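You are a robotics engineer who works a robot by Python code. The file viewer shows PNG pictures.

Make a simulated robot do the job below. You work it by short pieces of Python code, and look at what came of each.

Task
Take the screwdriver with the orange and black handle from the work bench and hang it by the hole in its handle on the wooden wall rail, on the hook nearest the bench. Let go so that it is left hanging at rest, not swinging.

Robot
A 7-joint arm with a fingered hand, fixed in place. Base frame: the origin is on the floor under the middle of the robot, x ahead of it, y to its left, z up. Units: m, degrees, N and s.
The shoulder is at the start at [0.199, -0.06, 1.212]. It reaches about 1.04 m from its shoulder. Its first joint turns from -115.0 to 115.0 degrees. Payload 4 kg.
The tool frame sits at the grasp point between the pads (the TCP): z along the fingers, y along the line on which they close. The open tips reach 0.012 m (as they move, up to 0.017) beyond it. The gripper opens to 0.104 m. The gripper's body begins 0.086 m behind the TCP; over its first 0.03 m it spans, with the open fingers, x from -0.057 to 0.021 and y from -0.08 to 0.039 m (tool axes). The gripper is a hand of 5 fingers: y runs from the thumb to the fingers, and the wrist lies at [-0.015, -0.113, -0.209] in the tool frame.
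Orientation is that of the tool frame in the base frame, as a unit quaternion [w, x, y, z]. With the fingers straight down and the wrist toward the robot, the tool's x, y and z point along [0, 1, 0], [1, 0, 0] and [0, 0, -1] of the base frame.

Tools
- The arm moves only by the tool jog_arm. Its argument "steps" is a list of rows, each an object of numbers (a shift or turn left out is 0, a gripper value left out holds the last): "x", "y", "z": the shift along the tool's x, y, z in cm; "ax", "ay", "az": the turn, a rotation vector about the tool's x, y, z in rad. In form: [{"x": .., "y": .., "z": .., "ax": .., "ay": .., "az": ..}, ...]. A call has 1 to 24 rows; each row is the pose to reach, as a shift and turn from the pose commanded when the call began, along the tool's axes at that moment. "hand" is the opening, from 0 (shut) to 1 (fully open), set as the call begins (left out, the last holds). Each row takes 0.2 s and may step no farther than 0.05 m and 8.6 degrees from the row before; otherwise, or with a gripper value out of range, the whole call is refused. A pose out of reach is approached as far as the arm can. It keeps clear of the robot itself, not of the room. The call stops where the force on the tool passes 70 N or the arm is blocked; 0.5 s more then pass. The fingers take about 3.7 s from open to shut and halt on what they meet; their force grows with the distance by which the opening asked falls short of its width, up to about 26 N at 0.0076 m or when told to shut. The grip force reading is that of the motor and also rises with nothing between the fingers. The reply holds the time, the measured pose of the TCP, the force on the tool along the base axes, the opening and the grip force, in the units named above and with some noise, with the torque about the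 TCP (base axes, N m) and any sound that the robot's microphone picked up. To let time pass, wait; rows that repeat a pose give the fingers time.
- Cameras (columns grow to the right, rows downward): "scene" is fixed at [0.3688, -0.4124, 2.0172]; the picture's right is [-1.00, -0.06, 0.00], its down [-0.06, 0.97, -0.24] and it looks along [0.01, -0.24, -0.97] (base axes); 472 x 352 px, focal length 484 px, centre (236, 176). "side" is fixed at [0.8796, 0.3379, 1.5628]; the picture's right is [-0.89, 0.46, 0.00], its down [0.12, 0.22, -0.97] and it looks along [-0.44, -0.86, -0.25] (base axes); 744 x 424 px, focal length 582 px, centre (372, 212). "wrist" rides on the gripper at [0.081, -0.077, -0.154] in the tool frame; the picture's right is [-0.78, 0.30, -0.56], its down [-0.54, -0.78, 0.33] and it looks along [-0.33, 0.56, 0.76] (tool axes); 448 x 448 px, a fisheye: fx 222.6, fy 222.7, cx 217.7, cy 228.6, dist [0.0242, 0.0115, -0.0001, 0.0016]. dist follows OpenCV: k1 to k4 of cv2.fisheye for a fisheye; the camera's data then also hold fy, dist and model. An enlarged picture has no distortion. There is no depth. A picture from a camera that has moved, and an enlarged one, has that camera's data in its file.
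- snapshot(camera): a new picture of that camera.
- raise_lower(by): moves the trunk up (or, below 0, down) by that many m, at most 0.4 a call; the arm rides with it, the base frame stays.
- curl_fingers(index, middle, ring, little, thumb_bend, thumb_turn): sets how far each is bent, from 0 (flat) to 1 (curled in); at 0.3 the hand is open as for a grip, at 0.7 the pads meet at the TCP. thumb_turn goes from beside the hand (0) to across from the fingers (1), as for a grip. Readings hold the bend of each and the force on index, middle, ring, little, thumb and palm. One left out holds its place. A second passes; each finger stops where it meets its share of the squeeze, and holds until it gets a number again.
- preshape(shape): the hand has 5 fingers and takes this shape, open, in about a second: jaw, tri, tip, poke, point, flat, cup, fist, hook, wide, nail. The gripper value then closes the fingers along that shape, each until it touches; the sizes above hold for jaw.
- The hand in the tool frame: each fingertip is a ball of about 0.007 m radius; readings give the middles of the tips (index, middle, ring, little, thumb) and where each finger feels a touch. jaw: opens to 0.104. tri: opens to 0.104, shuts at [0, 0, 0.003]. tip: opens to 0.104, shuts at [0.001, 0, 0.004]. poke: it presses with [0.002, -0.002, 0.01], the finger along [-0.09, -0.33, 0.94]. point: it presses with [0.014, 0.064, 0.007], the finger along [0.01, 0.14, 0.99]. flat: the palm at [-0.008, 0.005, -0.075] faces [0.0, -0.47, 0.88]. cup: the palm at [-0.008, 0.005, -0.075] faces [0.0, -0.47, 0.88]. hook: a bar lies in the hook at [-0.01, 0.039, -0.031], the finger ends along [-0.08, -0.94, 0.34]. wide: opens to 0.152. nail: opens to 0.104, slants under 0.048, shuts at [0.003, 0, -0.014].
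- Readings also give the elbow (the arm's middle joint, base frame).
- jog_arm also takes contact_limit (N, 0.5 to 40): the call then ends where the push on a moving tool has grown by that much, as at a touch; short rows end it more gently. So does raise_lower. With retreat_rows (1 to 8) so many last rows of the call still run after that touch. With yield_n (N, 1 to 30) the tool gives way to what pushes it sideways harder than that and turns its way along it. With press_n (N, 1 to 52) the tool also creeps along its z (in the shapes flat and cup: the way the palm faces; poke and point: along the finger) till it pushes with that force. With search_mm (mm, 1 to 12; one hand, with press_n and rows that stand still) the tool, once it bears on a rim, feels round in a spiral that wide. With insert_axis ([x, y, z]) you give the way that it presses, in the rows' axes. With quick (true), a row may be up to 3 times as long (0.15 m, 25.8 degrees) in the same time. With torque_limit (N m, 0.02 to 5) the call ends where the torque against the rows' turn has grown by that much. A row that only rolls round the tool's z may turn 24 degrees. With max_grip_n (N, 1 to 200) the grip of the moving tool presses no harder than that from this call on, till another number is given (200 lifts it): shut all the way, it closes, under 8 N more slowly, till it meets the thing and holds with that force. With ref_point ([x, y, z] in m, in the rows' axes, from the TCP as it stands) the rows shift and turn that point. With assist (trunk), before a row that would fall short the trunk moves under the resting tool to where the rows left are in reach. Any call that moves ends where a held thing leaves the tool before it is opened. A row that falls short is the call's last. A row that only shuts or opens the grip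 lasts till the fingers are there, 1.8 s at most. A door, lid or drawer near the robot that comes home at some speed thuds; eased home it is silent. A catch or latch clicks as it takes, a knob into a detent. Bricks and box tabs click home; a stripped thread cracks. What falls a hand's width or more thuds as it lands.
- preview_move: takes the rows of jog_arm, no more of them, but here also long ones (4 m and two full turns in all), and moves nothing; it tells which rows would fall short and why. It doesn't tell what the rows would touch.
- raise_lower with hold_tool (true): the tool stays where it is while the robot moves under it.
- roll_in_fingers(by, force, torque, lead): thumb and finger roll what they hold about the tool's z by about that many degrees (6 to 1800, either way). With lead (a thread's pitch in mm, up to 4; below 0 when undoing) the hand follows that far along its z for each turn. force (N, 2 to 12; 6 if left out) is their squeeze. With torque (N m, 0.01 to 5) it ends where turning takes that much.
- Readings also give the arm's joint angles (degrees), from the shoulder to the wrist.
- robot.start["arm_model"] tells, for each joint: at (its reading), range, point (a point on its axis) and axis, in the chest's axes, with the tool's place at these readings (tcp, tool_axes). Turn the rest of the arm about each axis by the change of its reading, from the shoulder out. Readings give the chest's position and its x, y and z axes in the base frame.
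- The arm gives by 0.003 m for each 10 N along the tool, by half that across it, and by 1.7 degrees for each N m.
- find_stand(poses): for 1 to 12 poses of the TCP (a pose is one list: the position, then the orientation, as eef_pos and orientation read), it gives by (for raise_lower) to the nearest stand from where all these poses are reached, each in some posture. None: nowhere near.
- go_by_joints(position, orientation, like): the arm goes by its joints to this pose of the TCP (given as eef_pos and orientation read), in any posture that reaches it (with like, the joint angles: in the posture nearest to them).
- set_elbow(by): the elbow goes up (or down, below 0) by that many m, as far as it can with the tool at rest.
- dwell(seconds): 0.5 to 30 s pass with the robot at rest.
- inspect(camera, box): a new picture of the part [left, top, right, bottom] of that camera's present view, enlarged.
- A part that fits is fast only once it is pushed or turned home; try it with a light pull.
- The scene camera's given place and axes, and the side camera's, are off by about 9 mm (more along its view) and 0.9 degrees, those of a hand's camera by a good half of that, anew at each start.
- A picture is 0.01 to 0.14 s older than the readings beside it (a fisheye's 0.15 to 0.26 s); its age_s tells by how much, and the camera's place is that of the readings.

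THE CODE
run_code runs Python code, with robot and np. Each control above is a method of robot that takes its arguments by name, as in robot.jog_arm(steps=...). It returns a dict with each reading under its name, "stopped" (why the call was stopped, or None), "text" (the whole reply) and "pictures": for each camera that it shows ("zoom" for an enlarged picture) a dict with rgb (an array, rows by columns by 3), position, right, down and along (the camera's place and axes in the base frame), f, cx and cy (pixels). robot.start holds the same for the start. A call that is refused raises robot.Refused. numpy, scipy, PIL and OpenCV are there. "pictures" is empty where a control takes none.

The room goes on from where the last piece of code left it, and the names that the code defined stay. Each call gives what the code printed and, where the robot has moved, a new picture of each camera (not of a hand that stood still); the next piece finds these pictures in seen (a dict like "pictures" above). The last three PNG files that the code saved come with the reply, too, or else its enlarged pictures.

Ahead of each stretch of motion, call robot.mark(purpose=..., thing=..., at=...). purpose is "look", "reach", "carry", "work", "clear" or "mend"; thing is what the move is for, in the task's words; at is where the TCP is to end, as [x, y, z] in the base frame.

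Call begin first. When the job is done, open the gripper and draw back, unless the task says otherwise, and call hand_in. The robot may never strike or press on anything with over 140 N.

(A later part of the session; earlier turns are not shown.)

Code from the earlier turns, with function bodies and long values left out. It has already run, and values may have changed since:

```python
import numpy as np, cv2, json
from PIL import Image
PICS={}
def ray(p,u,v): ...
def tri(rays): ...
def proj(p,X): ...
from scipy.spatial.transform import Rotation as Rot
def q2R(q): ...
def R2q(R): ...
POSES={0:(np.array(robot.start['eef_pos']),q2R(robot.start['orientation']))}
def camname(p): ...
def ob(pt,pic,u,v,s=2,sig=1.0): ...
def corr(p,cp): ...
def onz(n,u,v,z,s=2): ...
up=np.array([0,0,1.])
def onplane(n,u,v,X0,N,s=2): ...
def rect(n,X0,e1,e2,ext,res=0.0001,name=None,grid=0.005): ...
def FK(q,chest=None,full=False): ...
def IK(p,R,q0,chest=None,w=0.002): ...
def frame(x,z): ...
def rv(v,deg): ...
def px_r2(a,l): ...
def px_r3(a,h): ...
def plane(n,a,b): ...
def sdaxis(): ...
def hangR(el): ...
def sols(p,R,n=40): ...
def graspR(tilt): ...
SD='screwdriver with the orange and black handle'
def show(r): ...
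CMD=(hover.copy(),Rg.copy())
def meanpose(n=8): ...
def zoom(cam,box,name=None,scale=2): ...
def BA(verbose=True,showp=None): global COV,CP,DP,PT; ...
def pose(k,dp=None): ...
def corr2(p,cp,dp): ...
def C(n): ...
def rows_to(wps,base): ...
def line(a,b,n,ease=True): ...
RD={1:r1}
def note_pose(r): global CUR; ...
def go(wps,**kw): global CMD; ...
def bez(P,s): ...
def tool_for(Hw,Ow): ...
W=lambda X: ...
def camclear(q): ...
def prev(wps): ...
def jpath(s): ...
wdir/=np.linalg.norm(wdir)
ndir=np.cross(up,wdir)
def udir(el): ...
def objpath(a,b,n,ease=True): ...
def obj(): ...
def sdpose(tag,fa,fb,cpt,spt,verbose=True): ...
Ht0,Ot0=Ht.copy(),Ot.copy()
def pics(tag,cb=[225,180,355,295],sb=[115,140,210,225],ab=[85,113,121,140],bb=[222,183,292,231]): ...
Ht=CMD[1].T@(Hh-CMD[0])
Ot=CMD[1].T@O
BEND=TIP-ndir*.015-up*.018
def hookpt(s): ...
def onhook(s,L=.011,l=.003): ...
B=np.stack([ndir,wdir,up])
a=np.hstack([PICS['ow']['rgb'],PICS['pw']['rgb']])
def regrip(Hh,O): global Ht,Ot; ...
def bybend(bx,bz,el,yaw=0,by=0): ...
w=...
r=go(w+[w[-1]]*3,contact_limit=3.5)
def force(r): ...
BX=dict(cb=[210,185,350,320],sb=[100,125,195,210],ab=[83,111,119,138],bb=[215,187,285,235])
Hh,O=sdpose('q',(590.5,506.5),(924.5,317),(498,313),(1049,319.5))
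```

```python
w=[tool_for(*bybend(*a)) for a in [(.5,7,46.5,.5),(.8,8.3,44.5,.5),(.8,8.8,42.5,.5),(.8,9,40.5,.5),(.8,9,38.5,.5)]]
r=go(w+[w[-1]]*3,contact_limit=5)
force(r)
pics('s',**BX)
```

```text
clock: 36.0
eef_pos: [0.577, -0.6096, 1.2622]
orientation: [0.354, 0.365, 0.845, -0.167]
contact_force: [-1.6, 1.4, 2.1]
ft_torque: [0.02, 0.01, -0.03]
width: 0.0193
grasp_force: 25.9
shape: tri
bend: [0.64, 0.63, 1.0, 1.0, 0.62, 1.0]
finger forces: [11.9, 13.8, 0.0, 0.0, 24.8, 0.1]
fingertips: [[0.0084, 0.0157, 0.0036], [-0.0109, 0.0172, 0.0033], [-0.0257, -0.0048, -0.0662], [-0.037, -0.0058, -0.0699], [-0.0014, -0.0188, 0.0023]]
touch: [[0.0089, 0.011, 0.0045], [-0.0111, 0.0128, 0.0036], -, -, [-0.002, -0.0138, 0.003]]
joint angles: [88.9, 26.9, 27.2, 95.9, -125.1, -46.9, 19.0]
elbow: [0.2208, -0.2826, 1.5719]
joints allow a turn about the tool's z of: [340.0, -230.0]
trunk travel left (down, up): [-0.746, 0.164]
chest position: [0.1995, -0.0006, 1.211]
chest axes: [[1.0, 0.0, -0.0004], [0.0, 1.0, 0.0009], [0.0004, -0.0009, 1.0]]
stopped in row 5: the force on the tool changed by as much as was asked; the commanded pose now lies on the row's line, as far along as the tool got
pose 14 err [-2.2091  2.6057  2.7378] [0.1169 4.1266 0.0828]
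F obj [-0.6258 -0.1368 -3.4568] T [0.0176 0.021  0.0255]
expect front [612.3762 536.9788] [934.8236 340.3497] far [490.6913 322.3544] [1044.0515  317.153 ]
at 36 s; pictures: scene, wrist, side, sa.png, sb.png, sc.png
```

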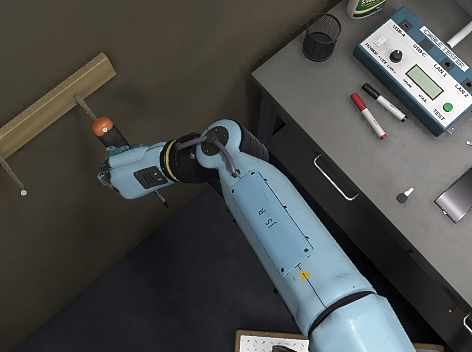

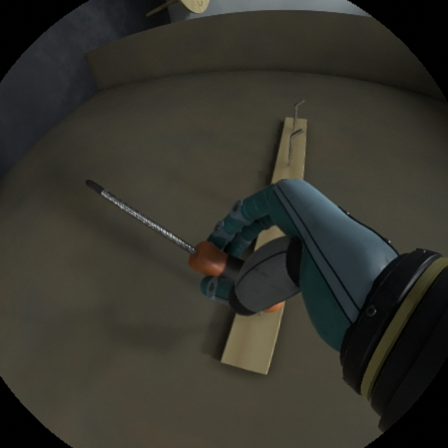

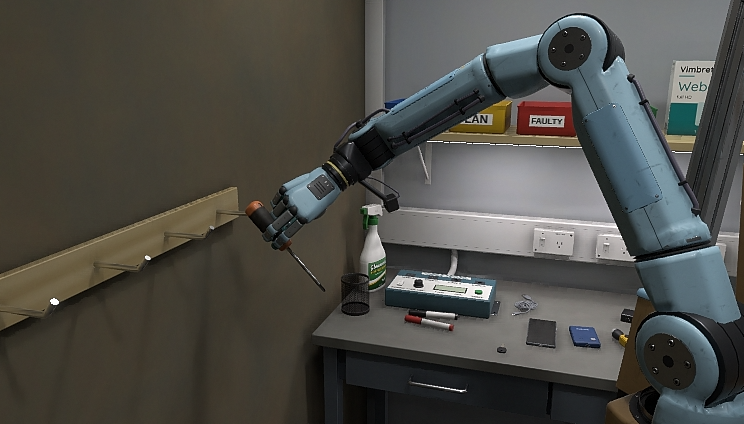

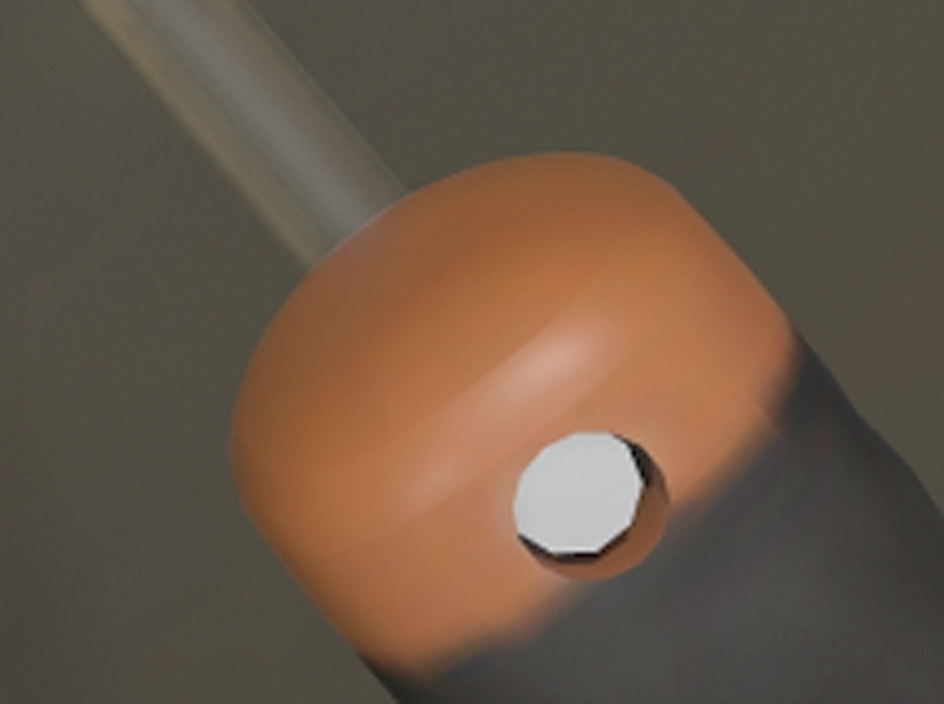

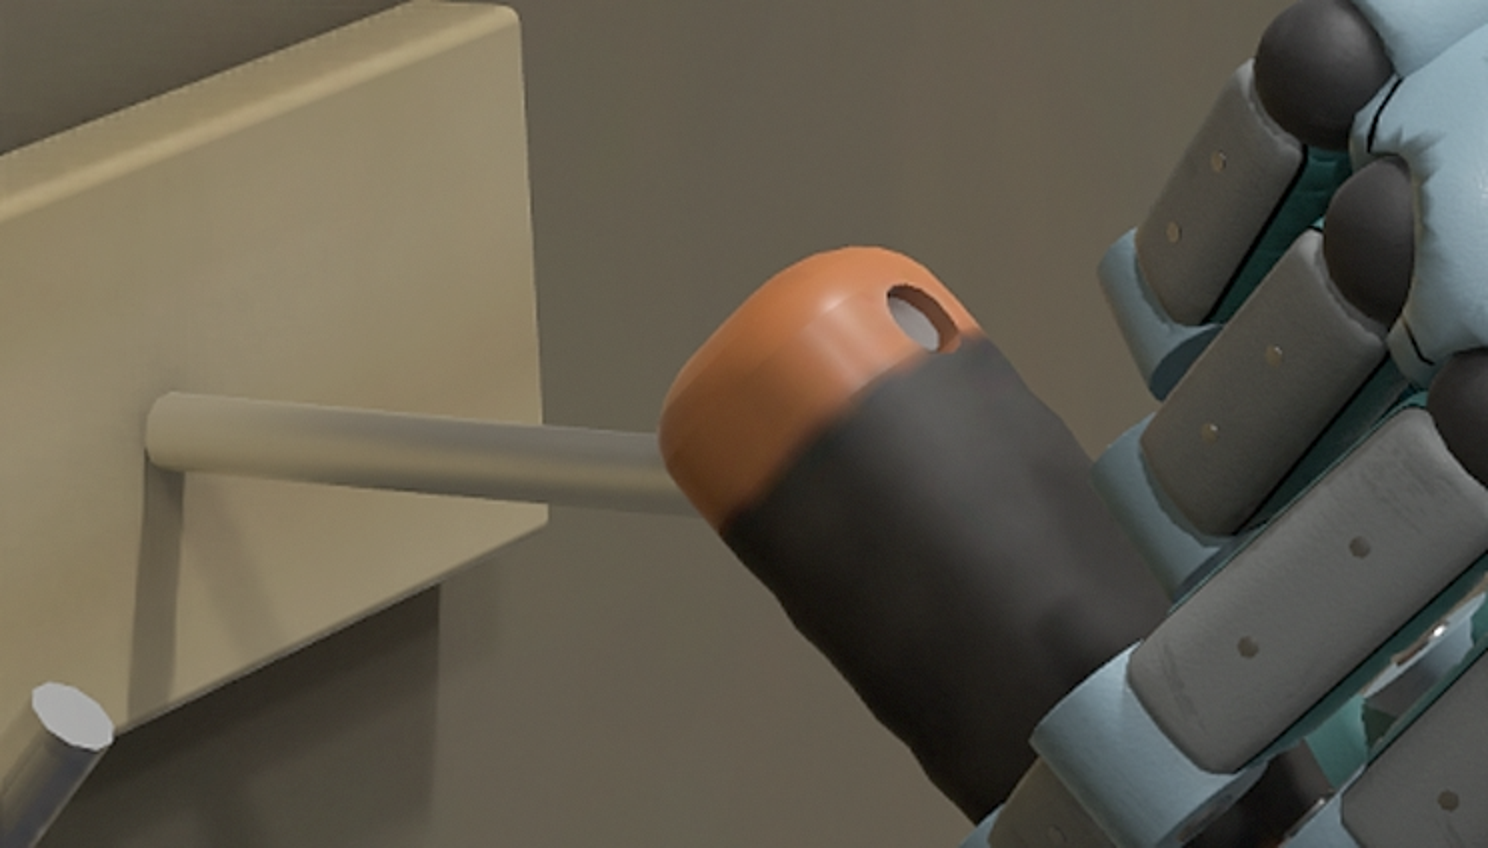

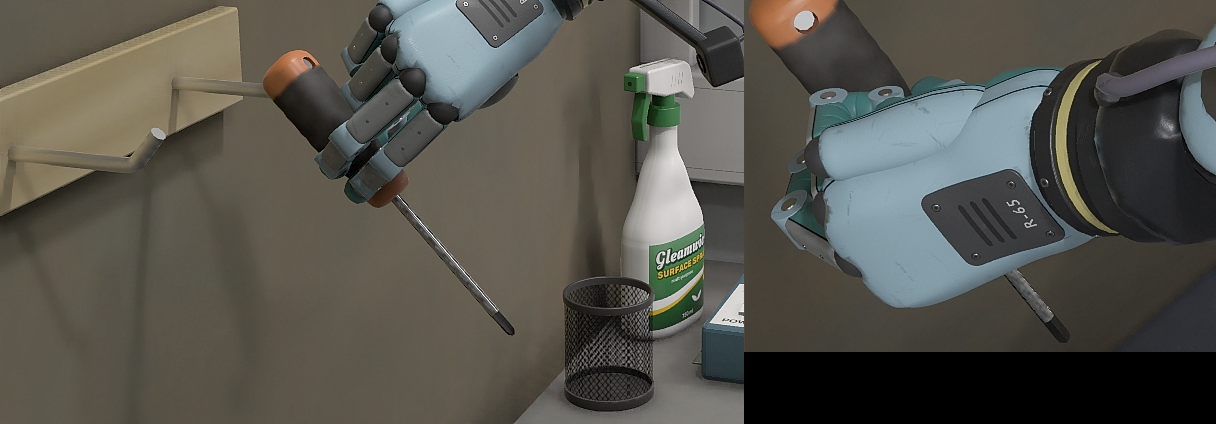

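```python
Hh,O=sdpose('s',(591,506.5),(924,318),(497,314),(1049,318))
print(CMD[1].T@(Hh-CMD[0]),Ht,np.degrees(Rot.from_matrix(Ot.T@CMD[1].T@O).as_rotvec()),np.degrees(Rot.from_matrix(Ot0.T@CMD[1].T@O).as_rotvec()))
for x in w:print(W(x[0])*1000,np.degrees(Rot.from_matrix(CMD[1].T@x[1]).as_rotvec()))
print(W(CMD[0])*1000)
for k in range(7,15):
    x=RD[k];p,R=FK(np.radians(x['joint angles']),(np.array(x['chest position']),np.array(x['chest axes']).T));print(k,W(p)*1000,W(POSES[k][0])*1000)
for n in 'lmnopqs':
    p=PICS[n+'w'];Rc=np.stack([p['right'],p['down'],p['along']],1);R=POSES[p['pose']][1]
    print(n,W(p['position']-R@[.082,-.0767,-.1545])*1000)
```

```text
el,yaw [44.3431  0.3844] centre [ -9.2093  -0.1941 -10.2783] hook tip in obj [ -0.9124   0.2002 -13.7702] bend [1.4762 0.1842 9.5384] [0.0626 0.0626]
[-0.0639 -0.001   0.0015] [-0.0619 -0.0008  0.0021] [-0.0691  1.7242 -0.3846] [0.0319 0.459  0.3914]
[ 36.7467   1.2701 -52.6253] [-0.0455  3.8649 -0.4449]
[ 36.2237   1.2675 -53.285 ] [-0.0634  1.867  -0.3545]
[ 35.3297   1.2675 -54.7134] [-0.0812 -0.1309 -0.264 ]
[ 34.1699   1.2675 -56.3176] [-0.0991 -2.1287 -0.1734]
[ 32.8027   1.2675 -58.0103] [-0.1169 -4.1266 -0.0828]
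[ 36.2071   1.5503 -55.2725]
7 [76.4808  0.3429 18.014 ] [76.3009  0.3768 17.4275]
8 [ 64.8766   2.0147 -21.4268] [ 64.8444   2.2071 -21.7725]
9 [ 50.1622   2.591  -38.9514] [ 48.1578   0.6396 -39.1725]
10 [ 45.3694   3.7733 -43.8725] [ 44.4091   2.1218 -43.6725]
11 [ 40.3393   3.2607 -48.5314] [ 40.3784   2.3311 -48.7725]
12 [ 38.8101   1.9693 -52.228 ] [ 37.6213   1.5513 -50.8725]
13 [ 38.0438   1.7336 -53.4045] [ 36.7725   1.8335 -52.8725]
14 [ 37.3053   1.2547 -53.786 ] [ 36.2071   1.5503 -55.2725]
l [ 62.9116   2.0816 -20.24  ]
m [ 48.0294   1.474  -37.1092]
n [ 44.5497   2.849  -42.4273]
o [ 39.2139   2.9299 -47.4644]
p [ 35.827    1.5139 -52.4715]
q [ 35.2551   1.5657 -53.021 ]
s [ 34.7213   2.2371 -54.352 ]
at 36 s; pictures: none, as the robot has not moved
```

```python
CMD=(w[2][0]*.94+w[1][0]*.06,w[2][1]@rv([0,1,0],.12))
Ht=np.array([-.0625,-.0008,.0025]);Ot=Ot0@rv([0,0,1],.5)
c0,O0=bybend(.6,10.8,47.5,.3)
w=[tool_for(*bybend(1.0,10,45,.4)),tool_for(c0,O0@rv([1,0,0],1.5))]+[tool_for(c0,O0@rv([1,0,0],a)) for a in (4,6.5,9,11)]
r=go(w+[w[-1]]*3)
force(r)
pics('t',**BX)
```

```text
clock: 37.8
eef_pos: [0.5759, -0.6059, 1.2656]
orientation: [0.288, 0.399, 0.839, -0.233]
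contact_force: [0.8, 0.6, -3.1]
mean force: [0.0, 0.62, -2.28]
ft_torque: [0.14, -0.11, 0.22]
width: 0.0192
grasp_force: 25.7
shape: tri
bend: [0.66, 0.64, 1.0, 1.0, 0.62, 1.0]
finger forces: [11.1, 14.8, 0.0, 0.1, 23.9, 0.1]
fingertips: [[0.009, 0.0139, 0.0032], [-0.0098, 0.0161, 0.0035], [-0.0257, -0.0048, -0.0662], [-0.037, -0.0058, -0.0699], [-0.0011, -0.0203, 0.0032]]
touch: [[0.0089, 0.0103, 0.0042], [-0.0115, 0.0114, 0.0029], -, -, [-0.0029, -0.0166, 0.0017]]
joint angles: [81.5, 22.3, 21.6, 97.4, -133.0, -39.2, 31.3]
elbow: [0.2432, -0.2514, 1.5918]
joints allow a turn about the tool's z of: [350.0, -240.0]
trunk travel left (down, up): [-0.746, 0.164]
chest position: [0.1998, -0.0007, 1.2109]
chest axes: [[1.0, 0.0, -0.0007], [0.0, 1.0, 0.001], [0.0007, -0.001, 1.0]]
pose 15 err [ 0.9802  1.171  -1.7098] [-0.414   0.5358  0.2285]
F obj [1.3927 0.5893 0.7706] T [-0.2789  0.014  -0.0463]
expect front [545.6795 538.3003] [909.5715 315.0643] far [508.7799 301.9757] [1057.9999  328.3499]
at 38 s; pictures: scene, wrist, side, ta.png, tb.png, tc.png
```

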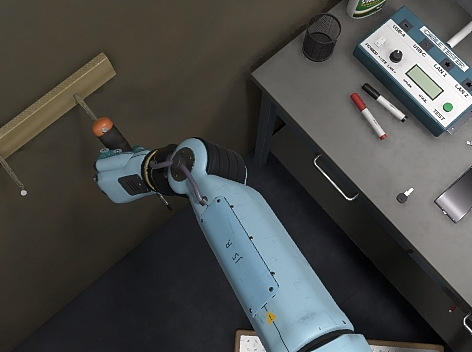

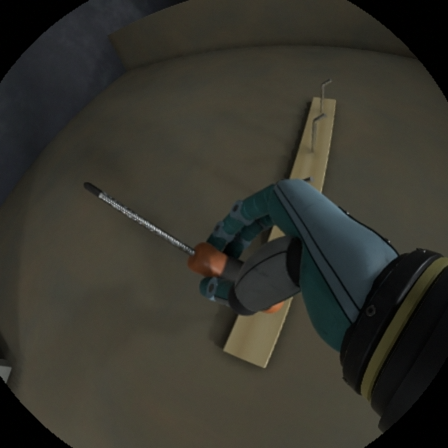

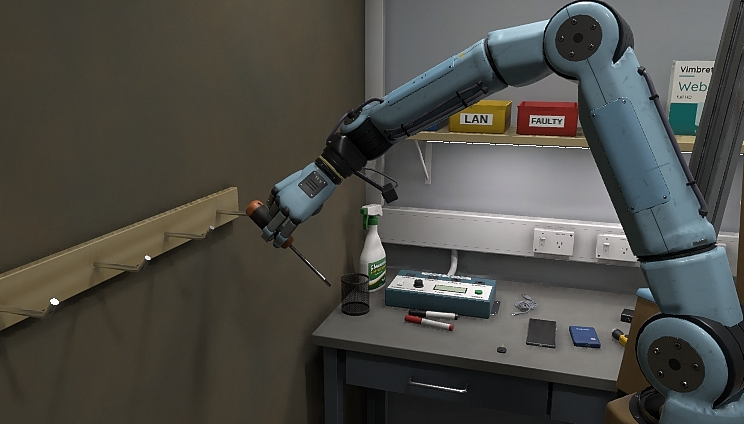

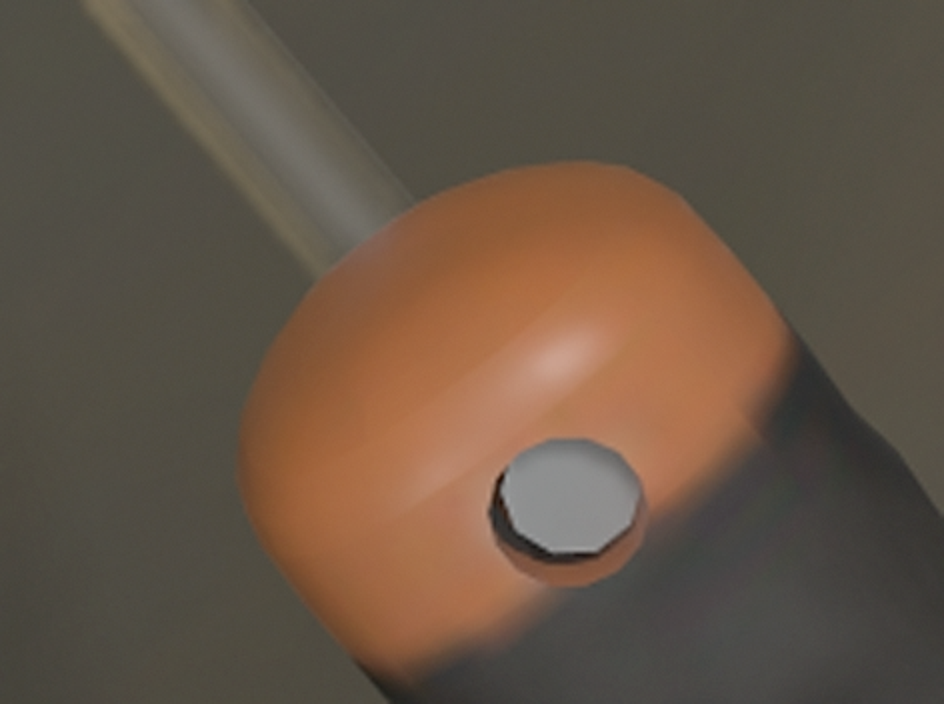

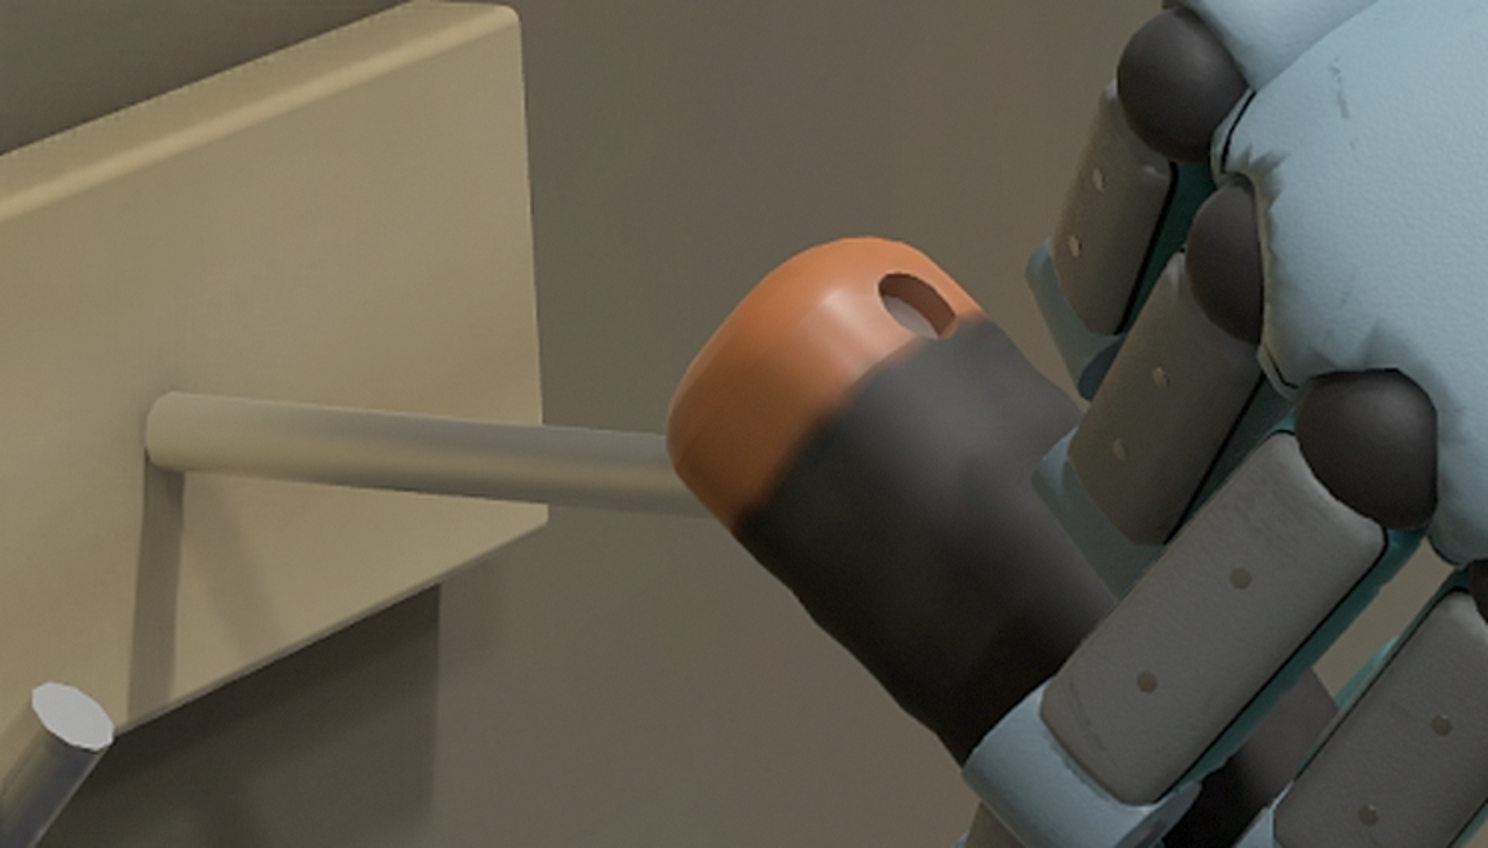

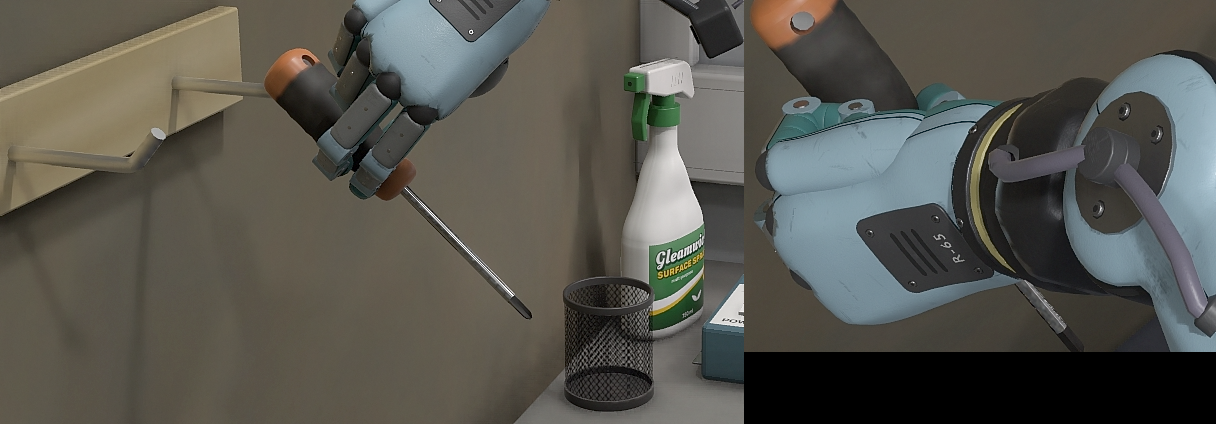

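```python
c1,O1=bybend(1.2,9.7,45,0)
robot.mark(purpose='carry',thing=SD,at=[float(v) for v in tool_for(c1,O1)[0]])
ca,Oa=bybend(.6,9.8,47,0)
w=[tool_for(c0,O0@rv([1,0,0],7)),tool_for((c0+ca)/2,Oa@rv([1,0,0],3)),tool_for(ca,Oa@rv([1,0,0],.7)),tool_for(*bybend(.9,9.5,46,0)),tool_for(c1,O1)]
r=go(w+[w[-1]]*3)
force(r)
pics('u',**BX)
```

```text
clock: 39.5
eef_pos: [0.5763, -0.6099, 1.2634]
orientation: [0.344, 0.364, 0.85, -0.165]
contact_force: [0.3, 1.3, 0.3]
mean force: [-0.58, 0.91, -1.14]
ft_torque: [0.0, 0.03, 0.07]
width: 0.0189
grasp_force: 26.2
shape: tri
bend: [0.65, 0.64, 1.0, 1.0, 0.62, 1.0]
finger forces: [10.3, 13.2, 0.0, 0.0, 22.5, 0.0]
fingertips: [[0.009, 0.0139, 0.0032], [-0.0098, 0.0161, 0.0035], [-0.0257, -0.0048, -0.0662], [-0.037, -0.0058, -0.0699], [-0.0011, -0.0203, 0.0032]]
touch: [[0.009, 0.01, 0.0032], [-0.0113, 0.012, 0.0039], -, -, [-0.0024, -0.0159, 0.0025]]
joint angles: [87.3, 26.5, 25.2, 95.1, -126.3, -48.2, 21.0]
elbow: [0.2255, -0.2802, 1.5749]
joints allow a turn about the tool's z of: [340.0, -230.0]
trunk travel left (down, up): [-0.746, 0.164]
chest position: [0.1997, -0.0008, 1.2109]
chest axes: [[1.0, 0.0, -0.0006], [0.0, 1.0, 0.0011], [0.0006, -0.0011, 1.0]]
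pose 16 err [ 0.1882 -0.5248 -1.3837] [0.0477 0.1437 0.1285]
F obj [ 1.056   0.2341 -0.4338] T [-0.0345  0.0212 -0.0645]
expect front [589.7579 509.6177] [923.2471 317.1844] far [499.5056 310.4546] [1052.6642  318.6825]
at 40 s; pictures: scene, wrist, side, ua.png, ub.png, uc.png
```

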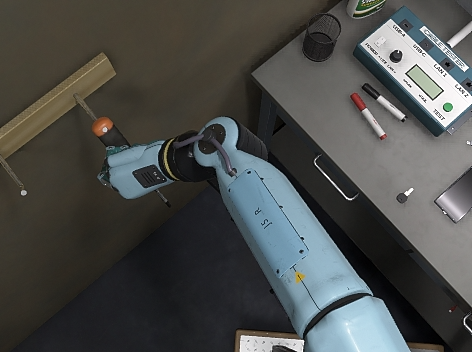

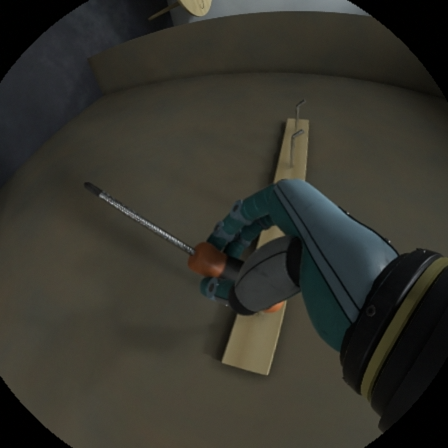

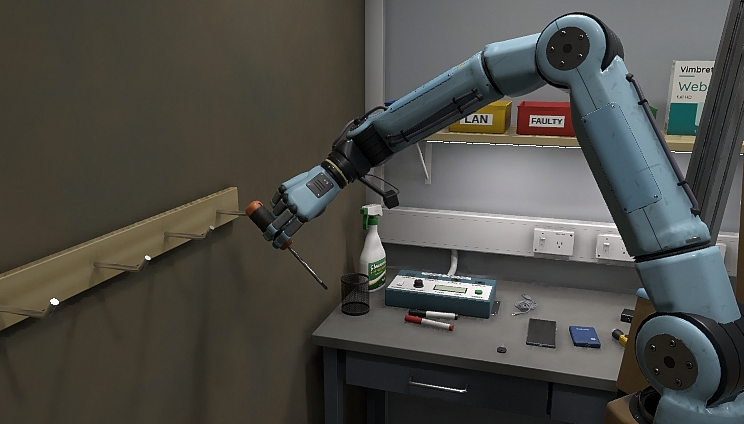

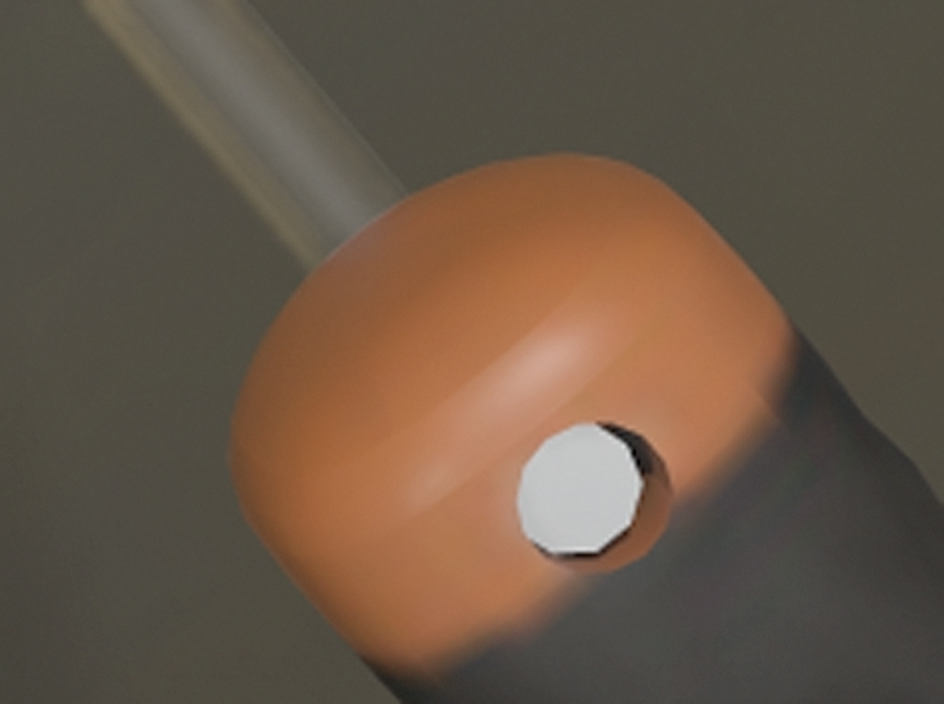

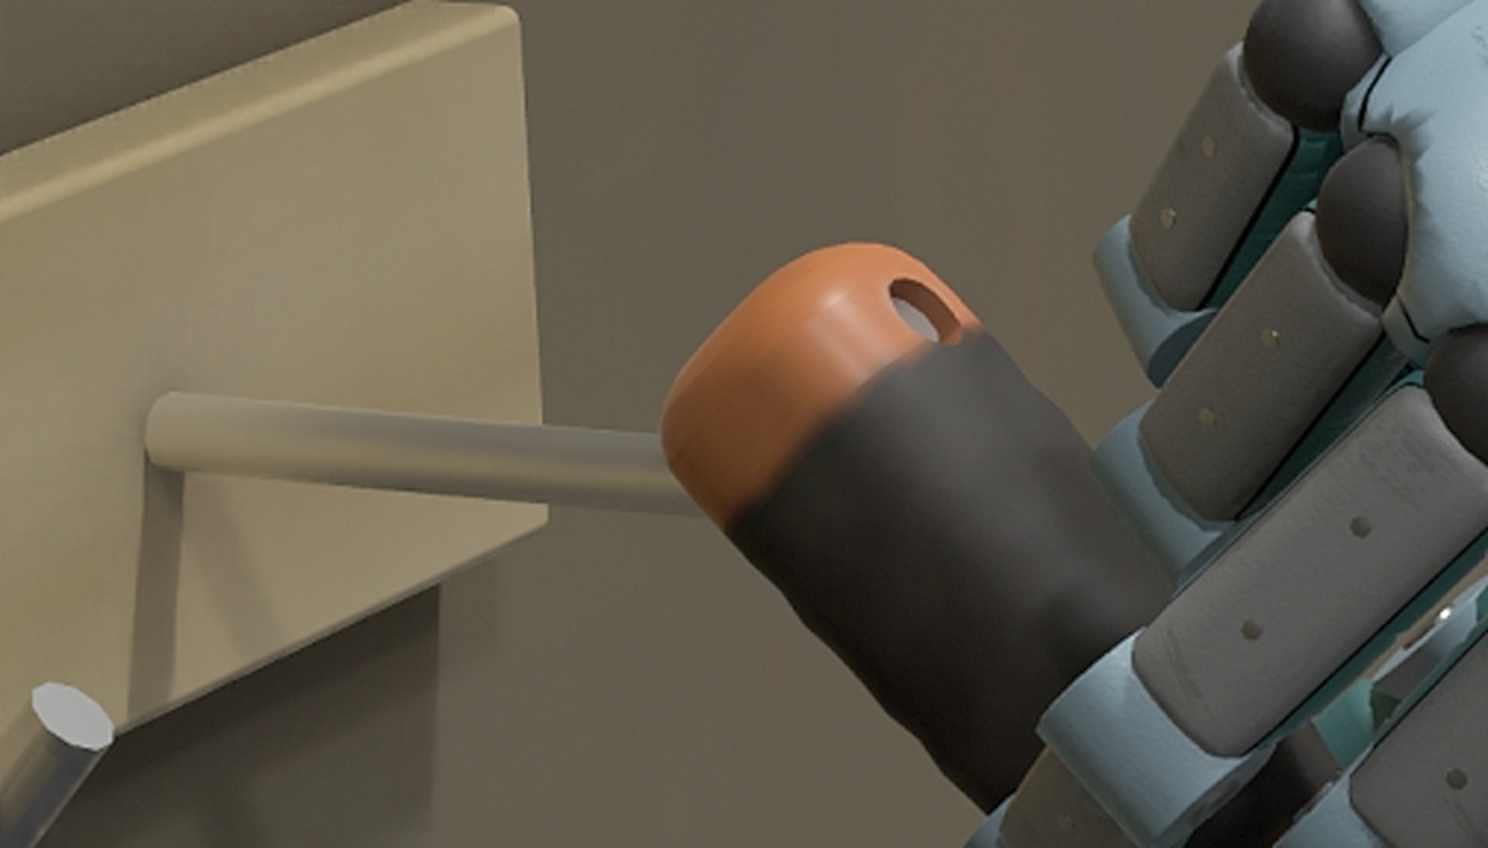

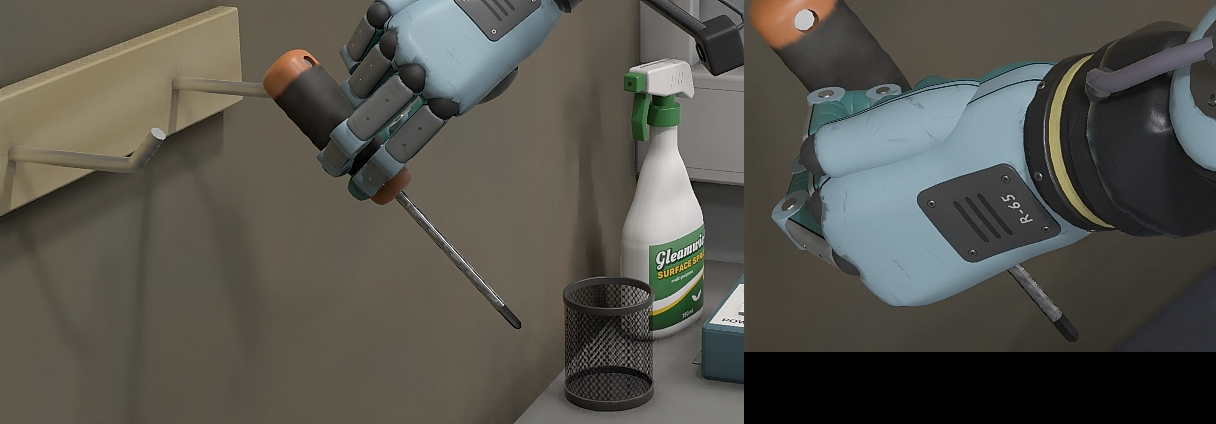

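```python
away=(CMD[0]-CMD[1][:,2]*.13+ndir*.02,CMD[1])
robot.mark(purpose='clear',thing=SD,at=[float(v) for v in away[0]])
r=go([CMD]*2,hand=0.5)
pics('v',**BX)
```

```text
clock: 41.5
eef_pos: [0.5762, -0.6101, 1.2635]
orientation: [0.343, 0.365, 0.85, -0.165]
contact_force: [-0.4, 0.1, -0.2]
mean force: [0.05, 0.1, -0.29]
ft_torque: [0.01, 0.04, -0.01]
width: 0.0515
grasp_force: 0.0
shape: tri
bend: [0.5, 0.5, 0.95, 0.96, 0.5, 1.0]
finger forces: [0.1, 0.1, 0.0, 0.1, 0.0, 0.0]
fingertips: [[0.0086, 0.0319, 0.0036], [-0.0092, 0.0329, 0.0041], [-0.025, -0.0064, -0.0566], [-0.0366, -0.0075, -0.0624], [0.0001, -0.0339, 0.0033]]
joint angles: [87.3, 26.5, 25.2, 95.1, -126.3, -48.2, 21.0]
elbow: [0.2255, -0.2802, 1.5749]
joints allow a turn about the tool's z of: [340.0, -230.0]
trunk travel left (down, up): [-0.746, 0.164]
chest position: [0.1997, -0.0008, 1.2109]
chest axes: [[1.0, 0.0, -0.0006], [0.0, 1.0, 0.0011], [0.0006, -0.0011, 1.0]]
pose 17 err [ 0.0882 -0.7248 -1.2837] [0.1287 0.26   0.2069]
expect front [589.7579 509.6177] [923.2471 317.1844] far [499.5056 310.4546] [1052.6642  318.6825]
at 42 s; pictures: scene, wrist, side, va.png, vb.png, vc.png
```

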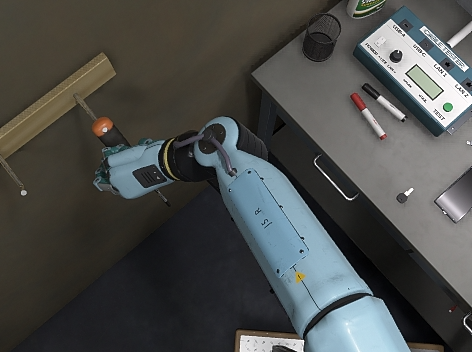

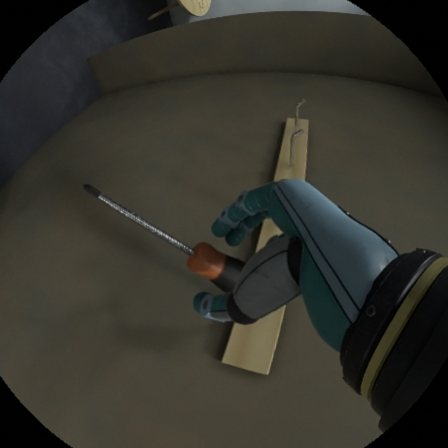

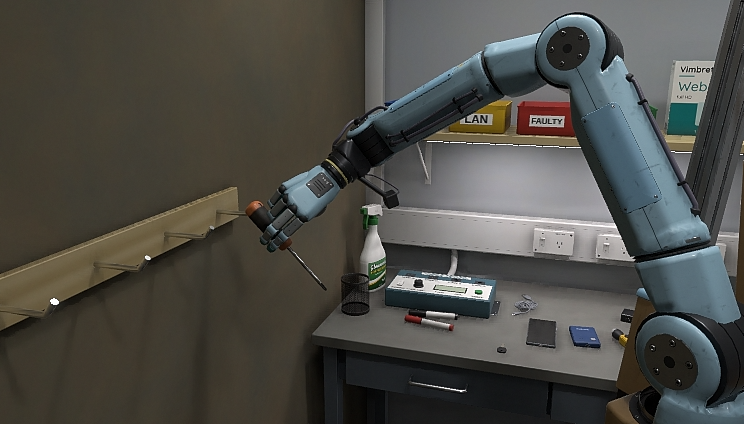

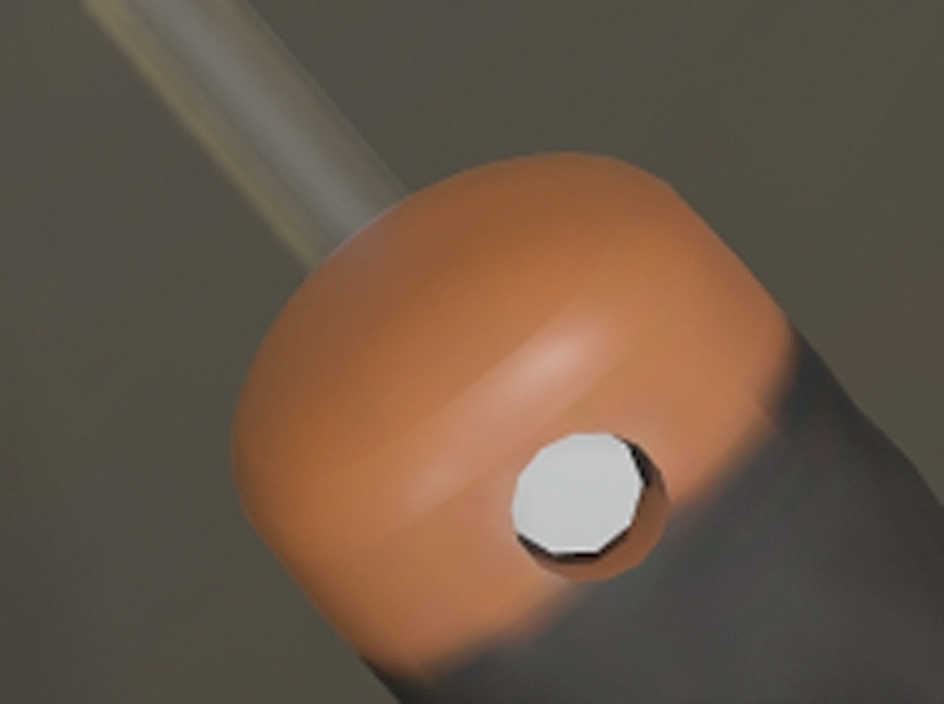

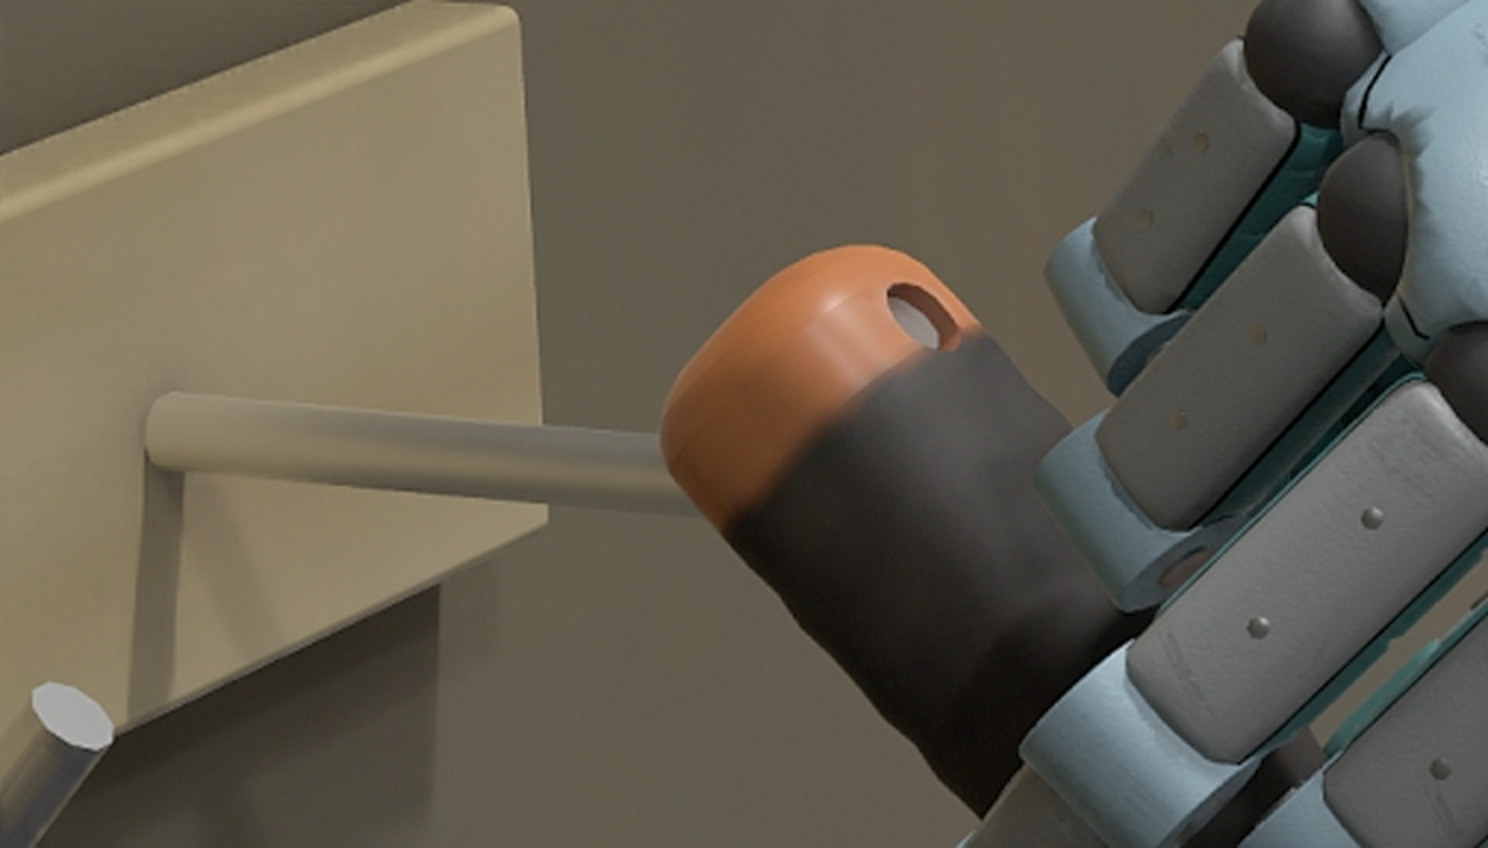

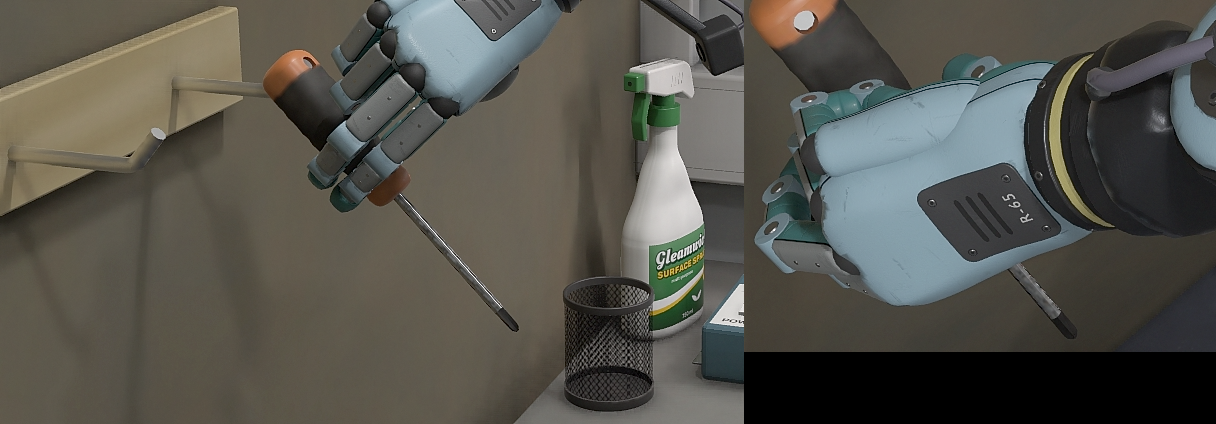

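```python
r=go(line(CMD,away,10),hand=1.0)
import time
a=zoom('side',[200,175,380,300],'w1')
time.sleep(2)
b=zoom('side',[200,175,380,300],'w2',0)
print(np.abs(cv2.blur(a['rgb'],(5,5)).astype(int)-cv2.blur(b['rgb'],(5,5))).max())
c=zoom('side',BX['cb'],'w3',0)
d=np.abs(cv2.blur(c['rgb'],(3,3)).astype(int)-cv2.blur(PICS['vc']['rgb'],(3,3)))[250:345,440:530];print('shaft change since release',d.max(),d.mean())
def tipxy(p):
    g=p['rgb'][300:345,490:530].mean(2);m=g<np.median(g)*.6;y,x=np.nonzero(m);return x.mean(),y.mean(),len(x)
print(tipxy(c),tipxy(PICS['vc']))
zoom('scene',[295,60,395,150],'w4')
```

```text
clock: 44.1
eef_pos: [0.5007, -0.5257, 1.3559]
orientation: [0.343, 0.365, 0.85, -0.165]
contact_force: [0.0, 0.4, 0.2]
ft_torque: [-0.02, -0.02, 0.0]
width: 0.1018
grasp_force: 0.0
shape: tri
bend: [0.31, 0.3, 0.95, 0.96, 0.3, 0.97]
finger forces: [0.1, 0.1, 0.0, 0.0, 0.1, 0.0]
fingertips: [[0.009, 0.0597, 0.0028], [-0.0082, 0.0586, 0.0036], [-0.025, -0.0064, -0.0566], [-0.0357, -0.0076, -0.062], [0.0, -0.059, 0.0024]]
joint angles: [96.1, 8.0, 24.9, 105.2, -123.2, -60.5, 22.2]
elbow: [0.2087, -0.1574, 1.6265]
joints allow a turn about the tool's z of: [280.0, -60.0]
trunk travel left (down, up): [-0.746, 0.164]
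chest position: [0.1997, -0.0005, 1.2108]
chest axes: [[1.0, 0.0, -0.0005], [0.0, 1.0, 0.0008], [0.0005, -0.0008, 1.0]]
pose 18 err [-0.6431  0.4699 -0.8324] [0.1287 0.26   0.2069]
2
shaft change since release 35 1.9603508771929825
(np.float64(16.5), np.float64(18.410714285714285), 224) (np.float64(16.588709677419356), np.float64(18.733870967741936), 248)
at 44 s; pictures: scene, wrist, side, w1.png, w4.png
```

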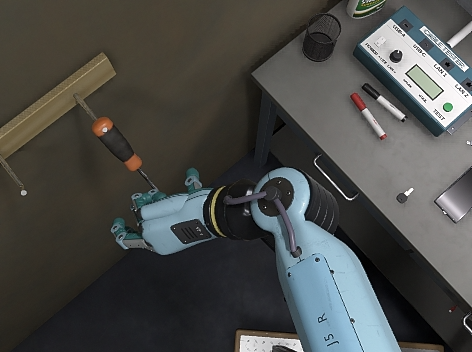

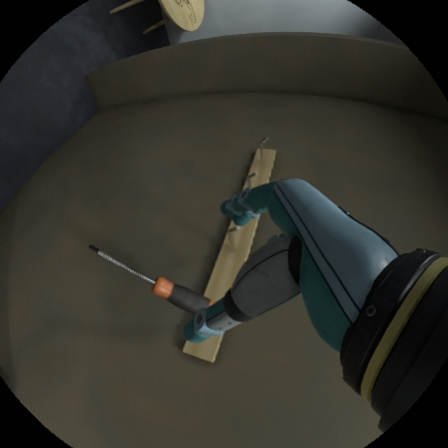

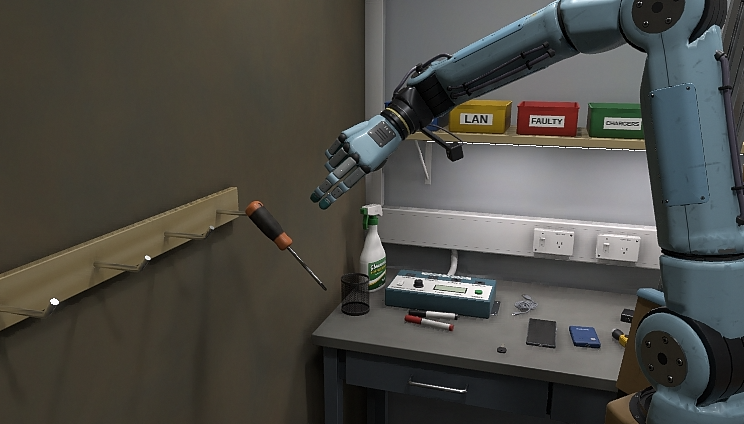

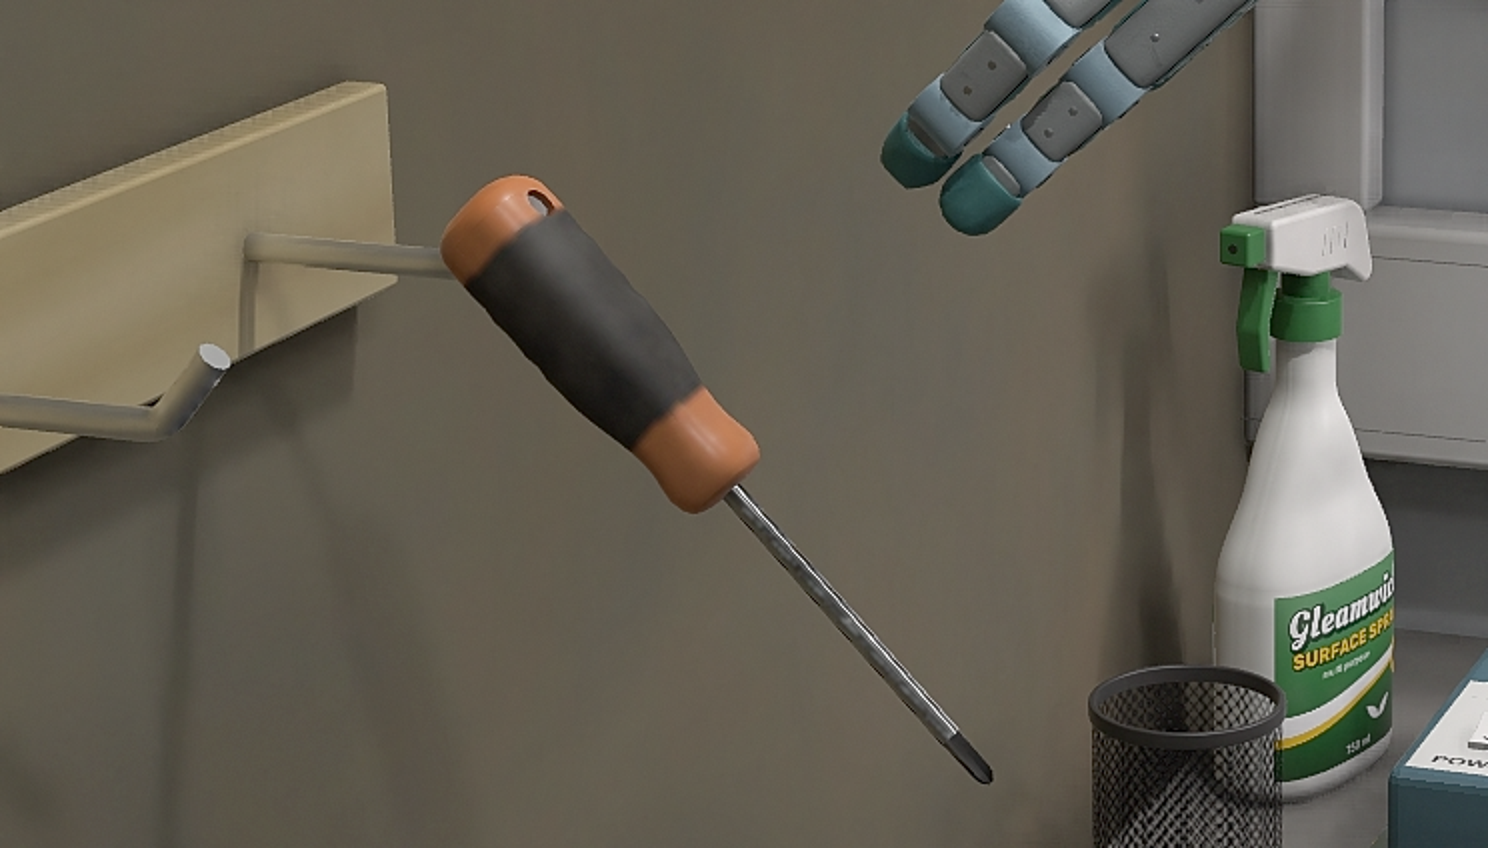

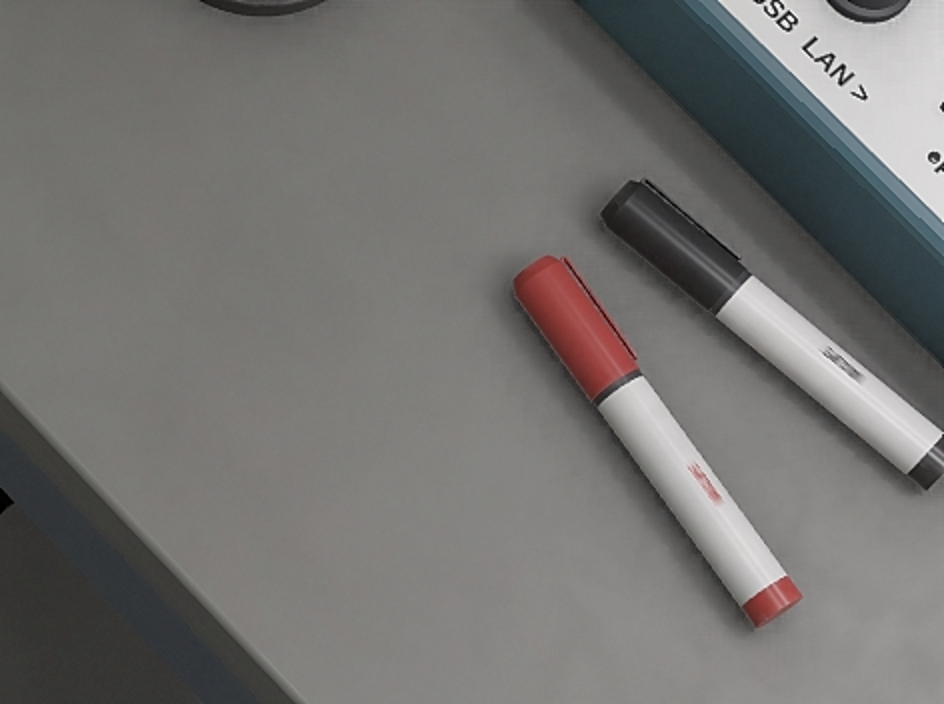

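Request:
hand_in()

```text
Handed in.
```

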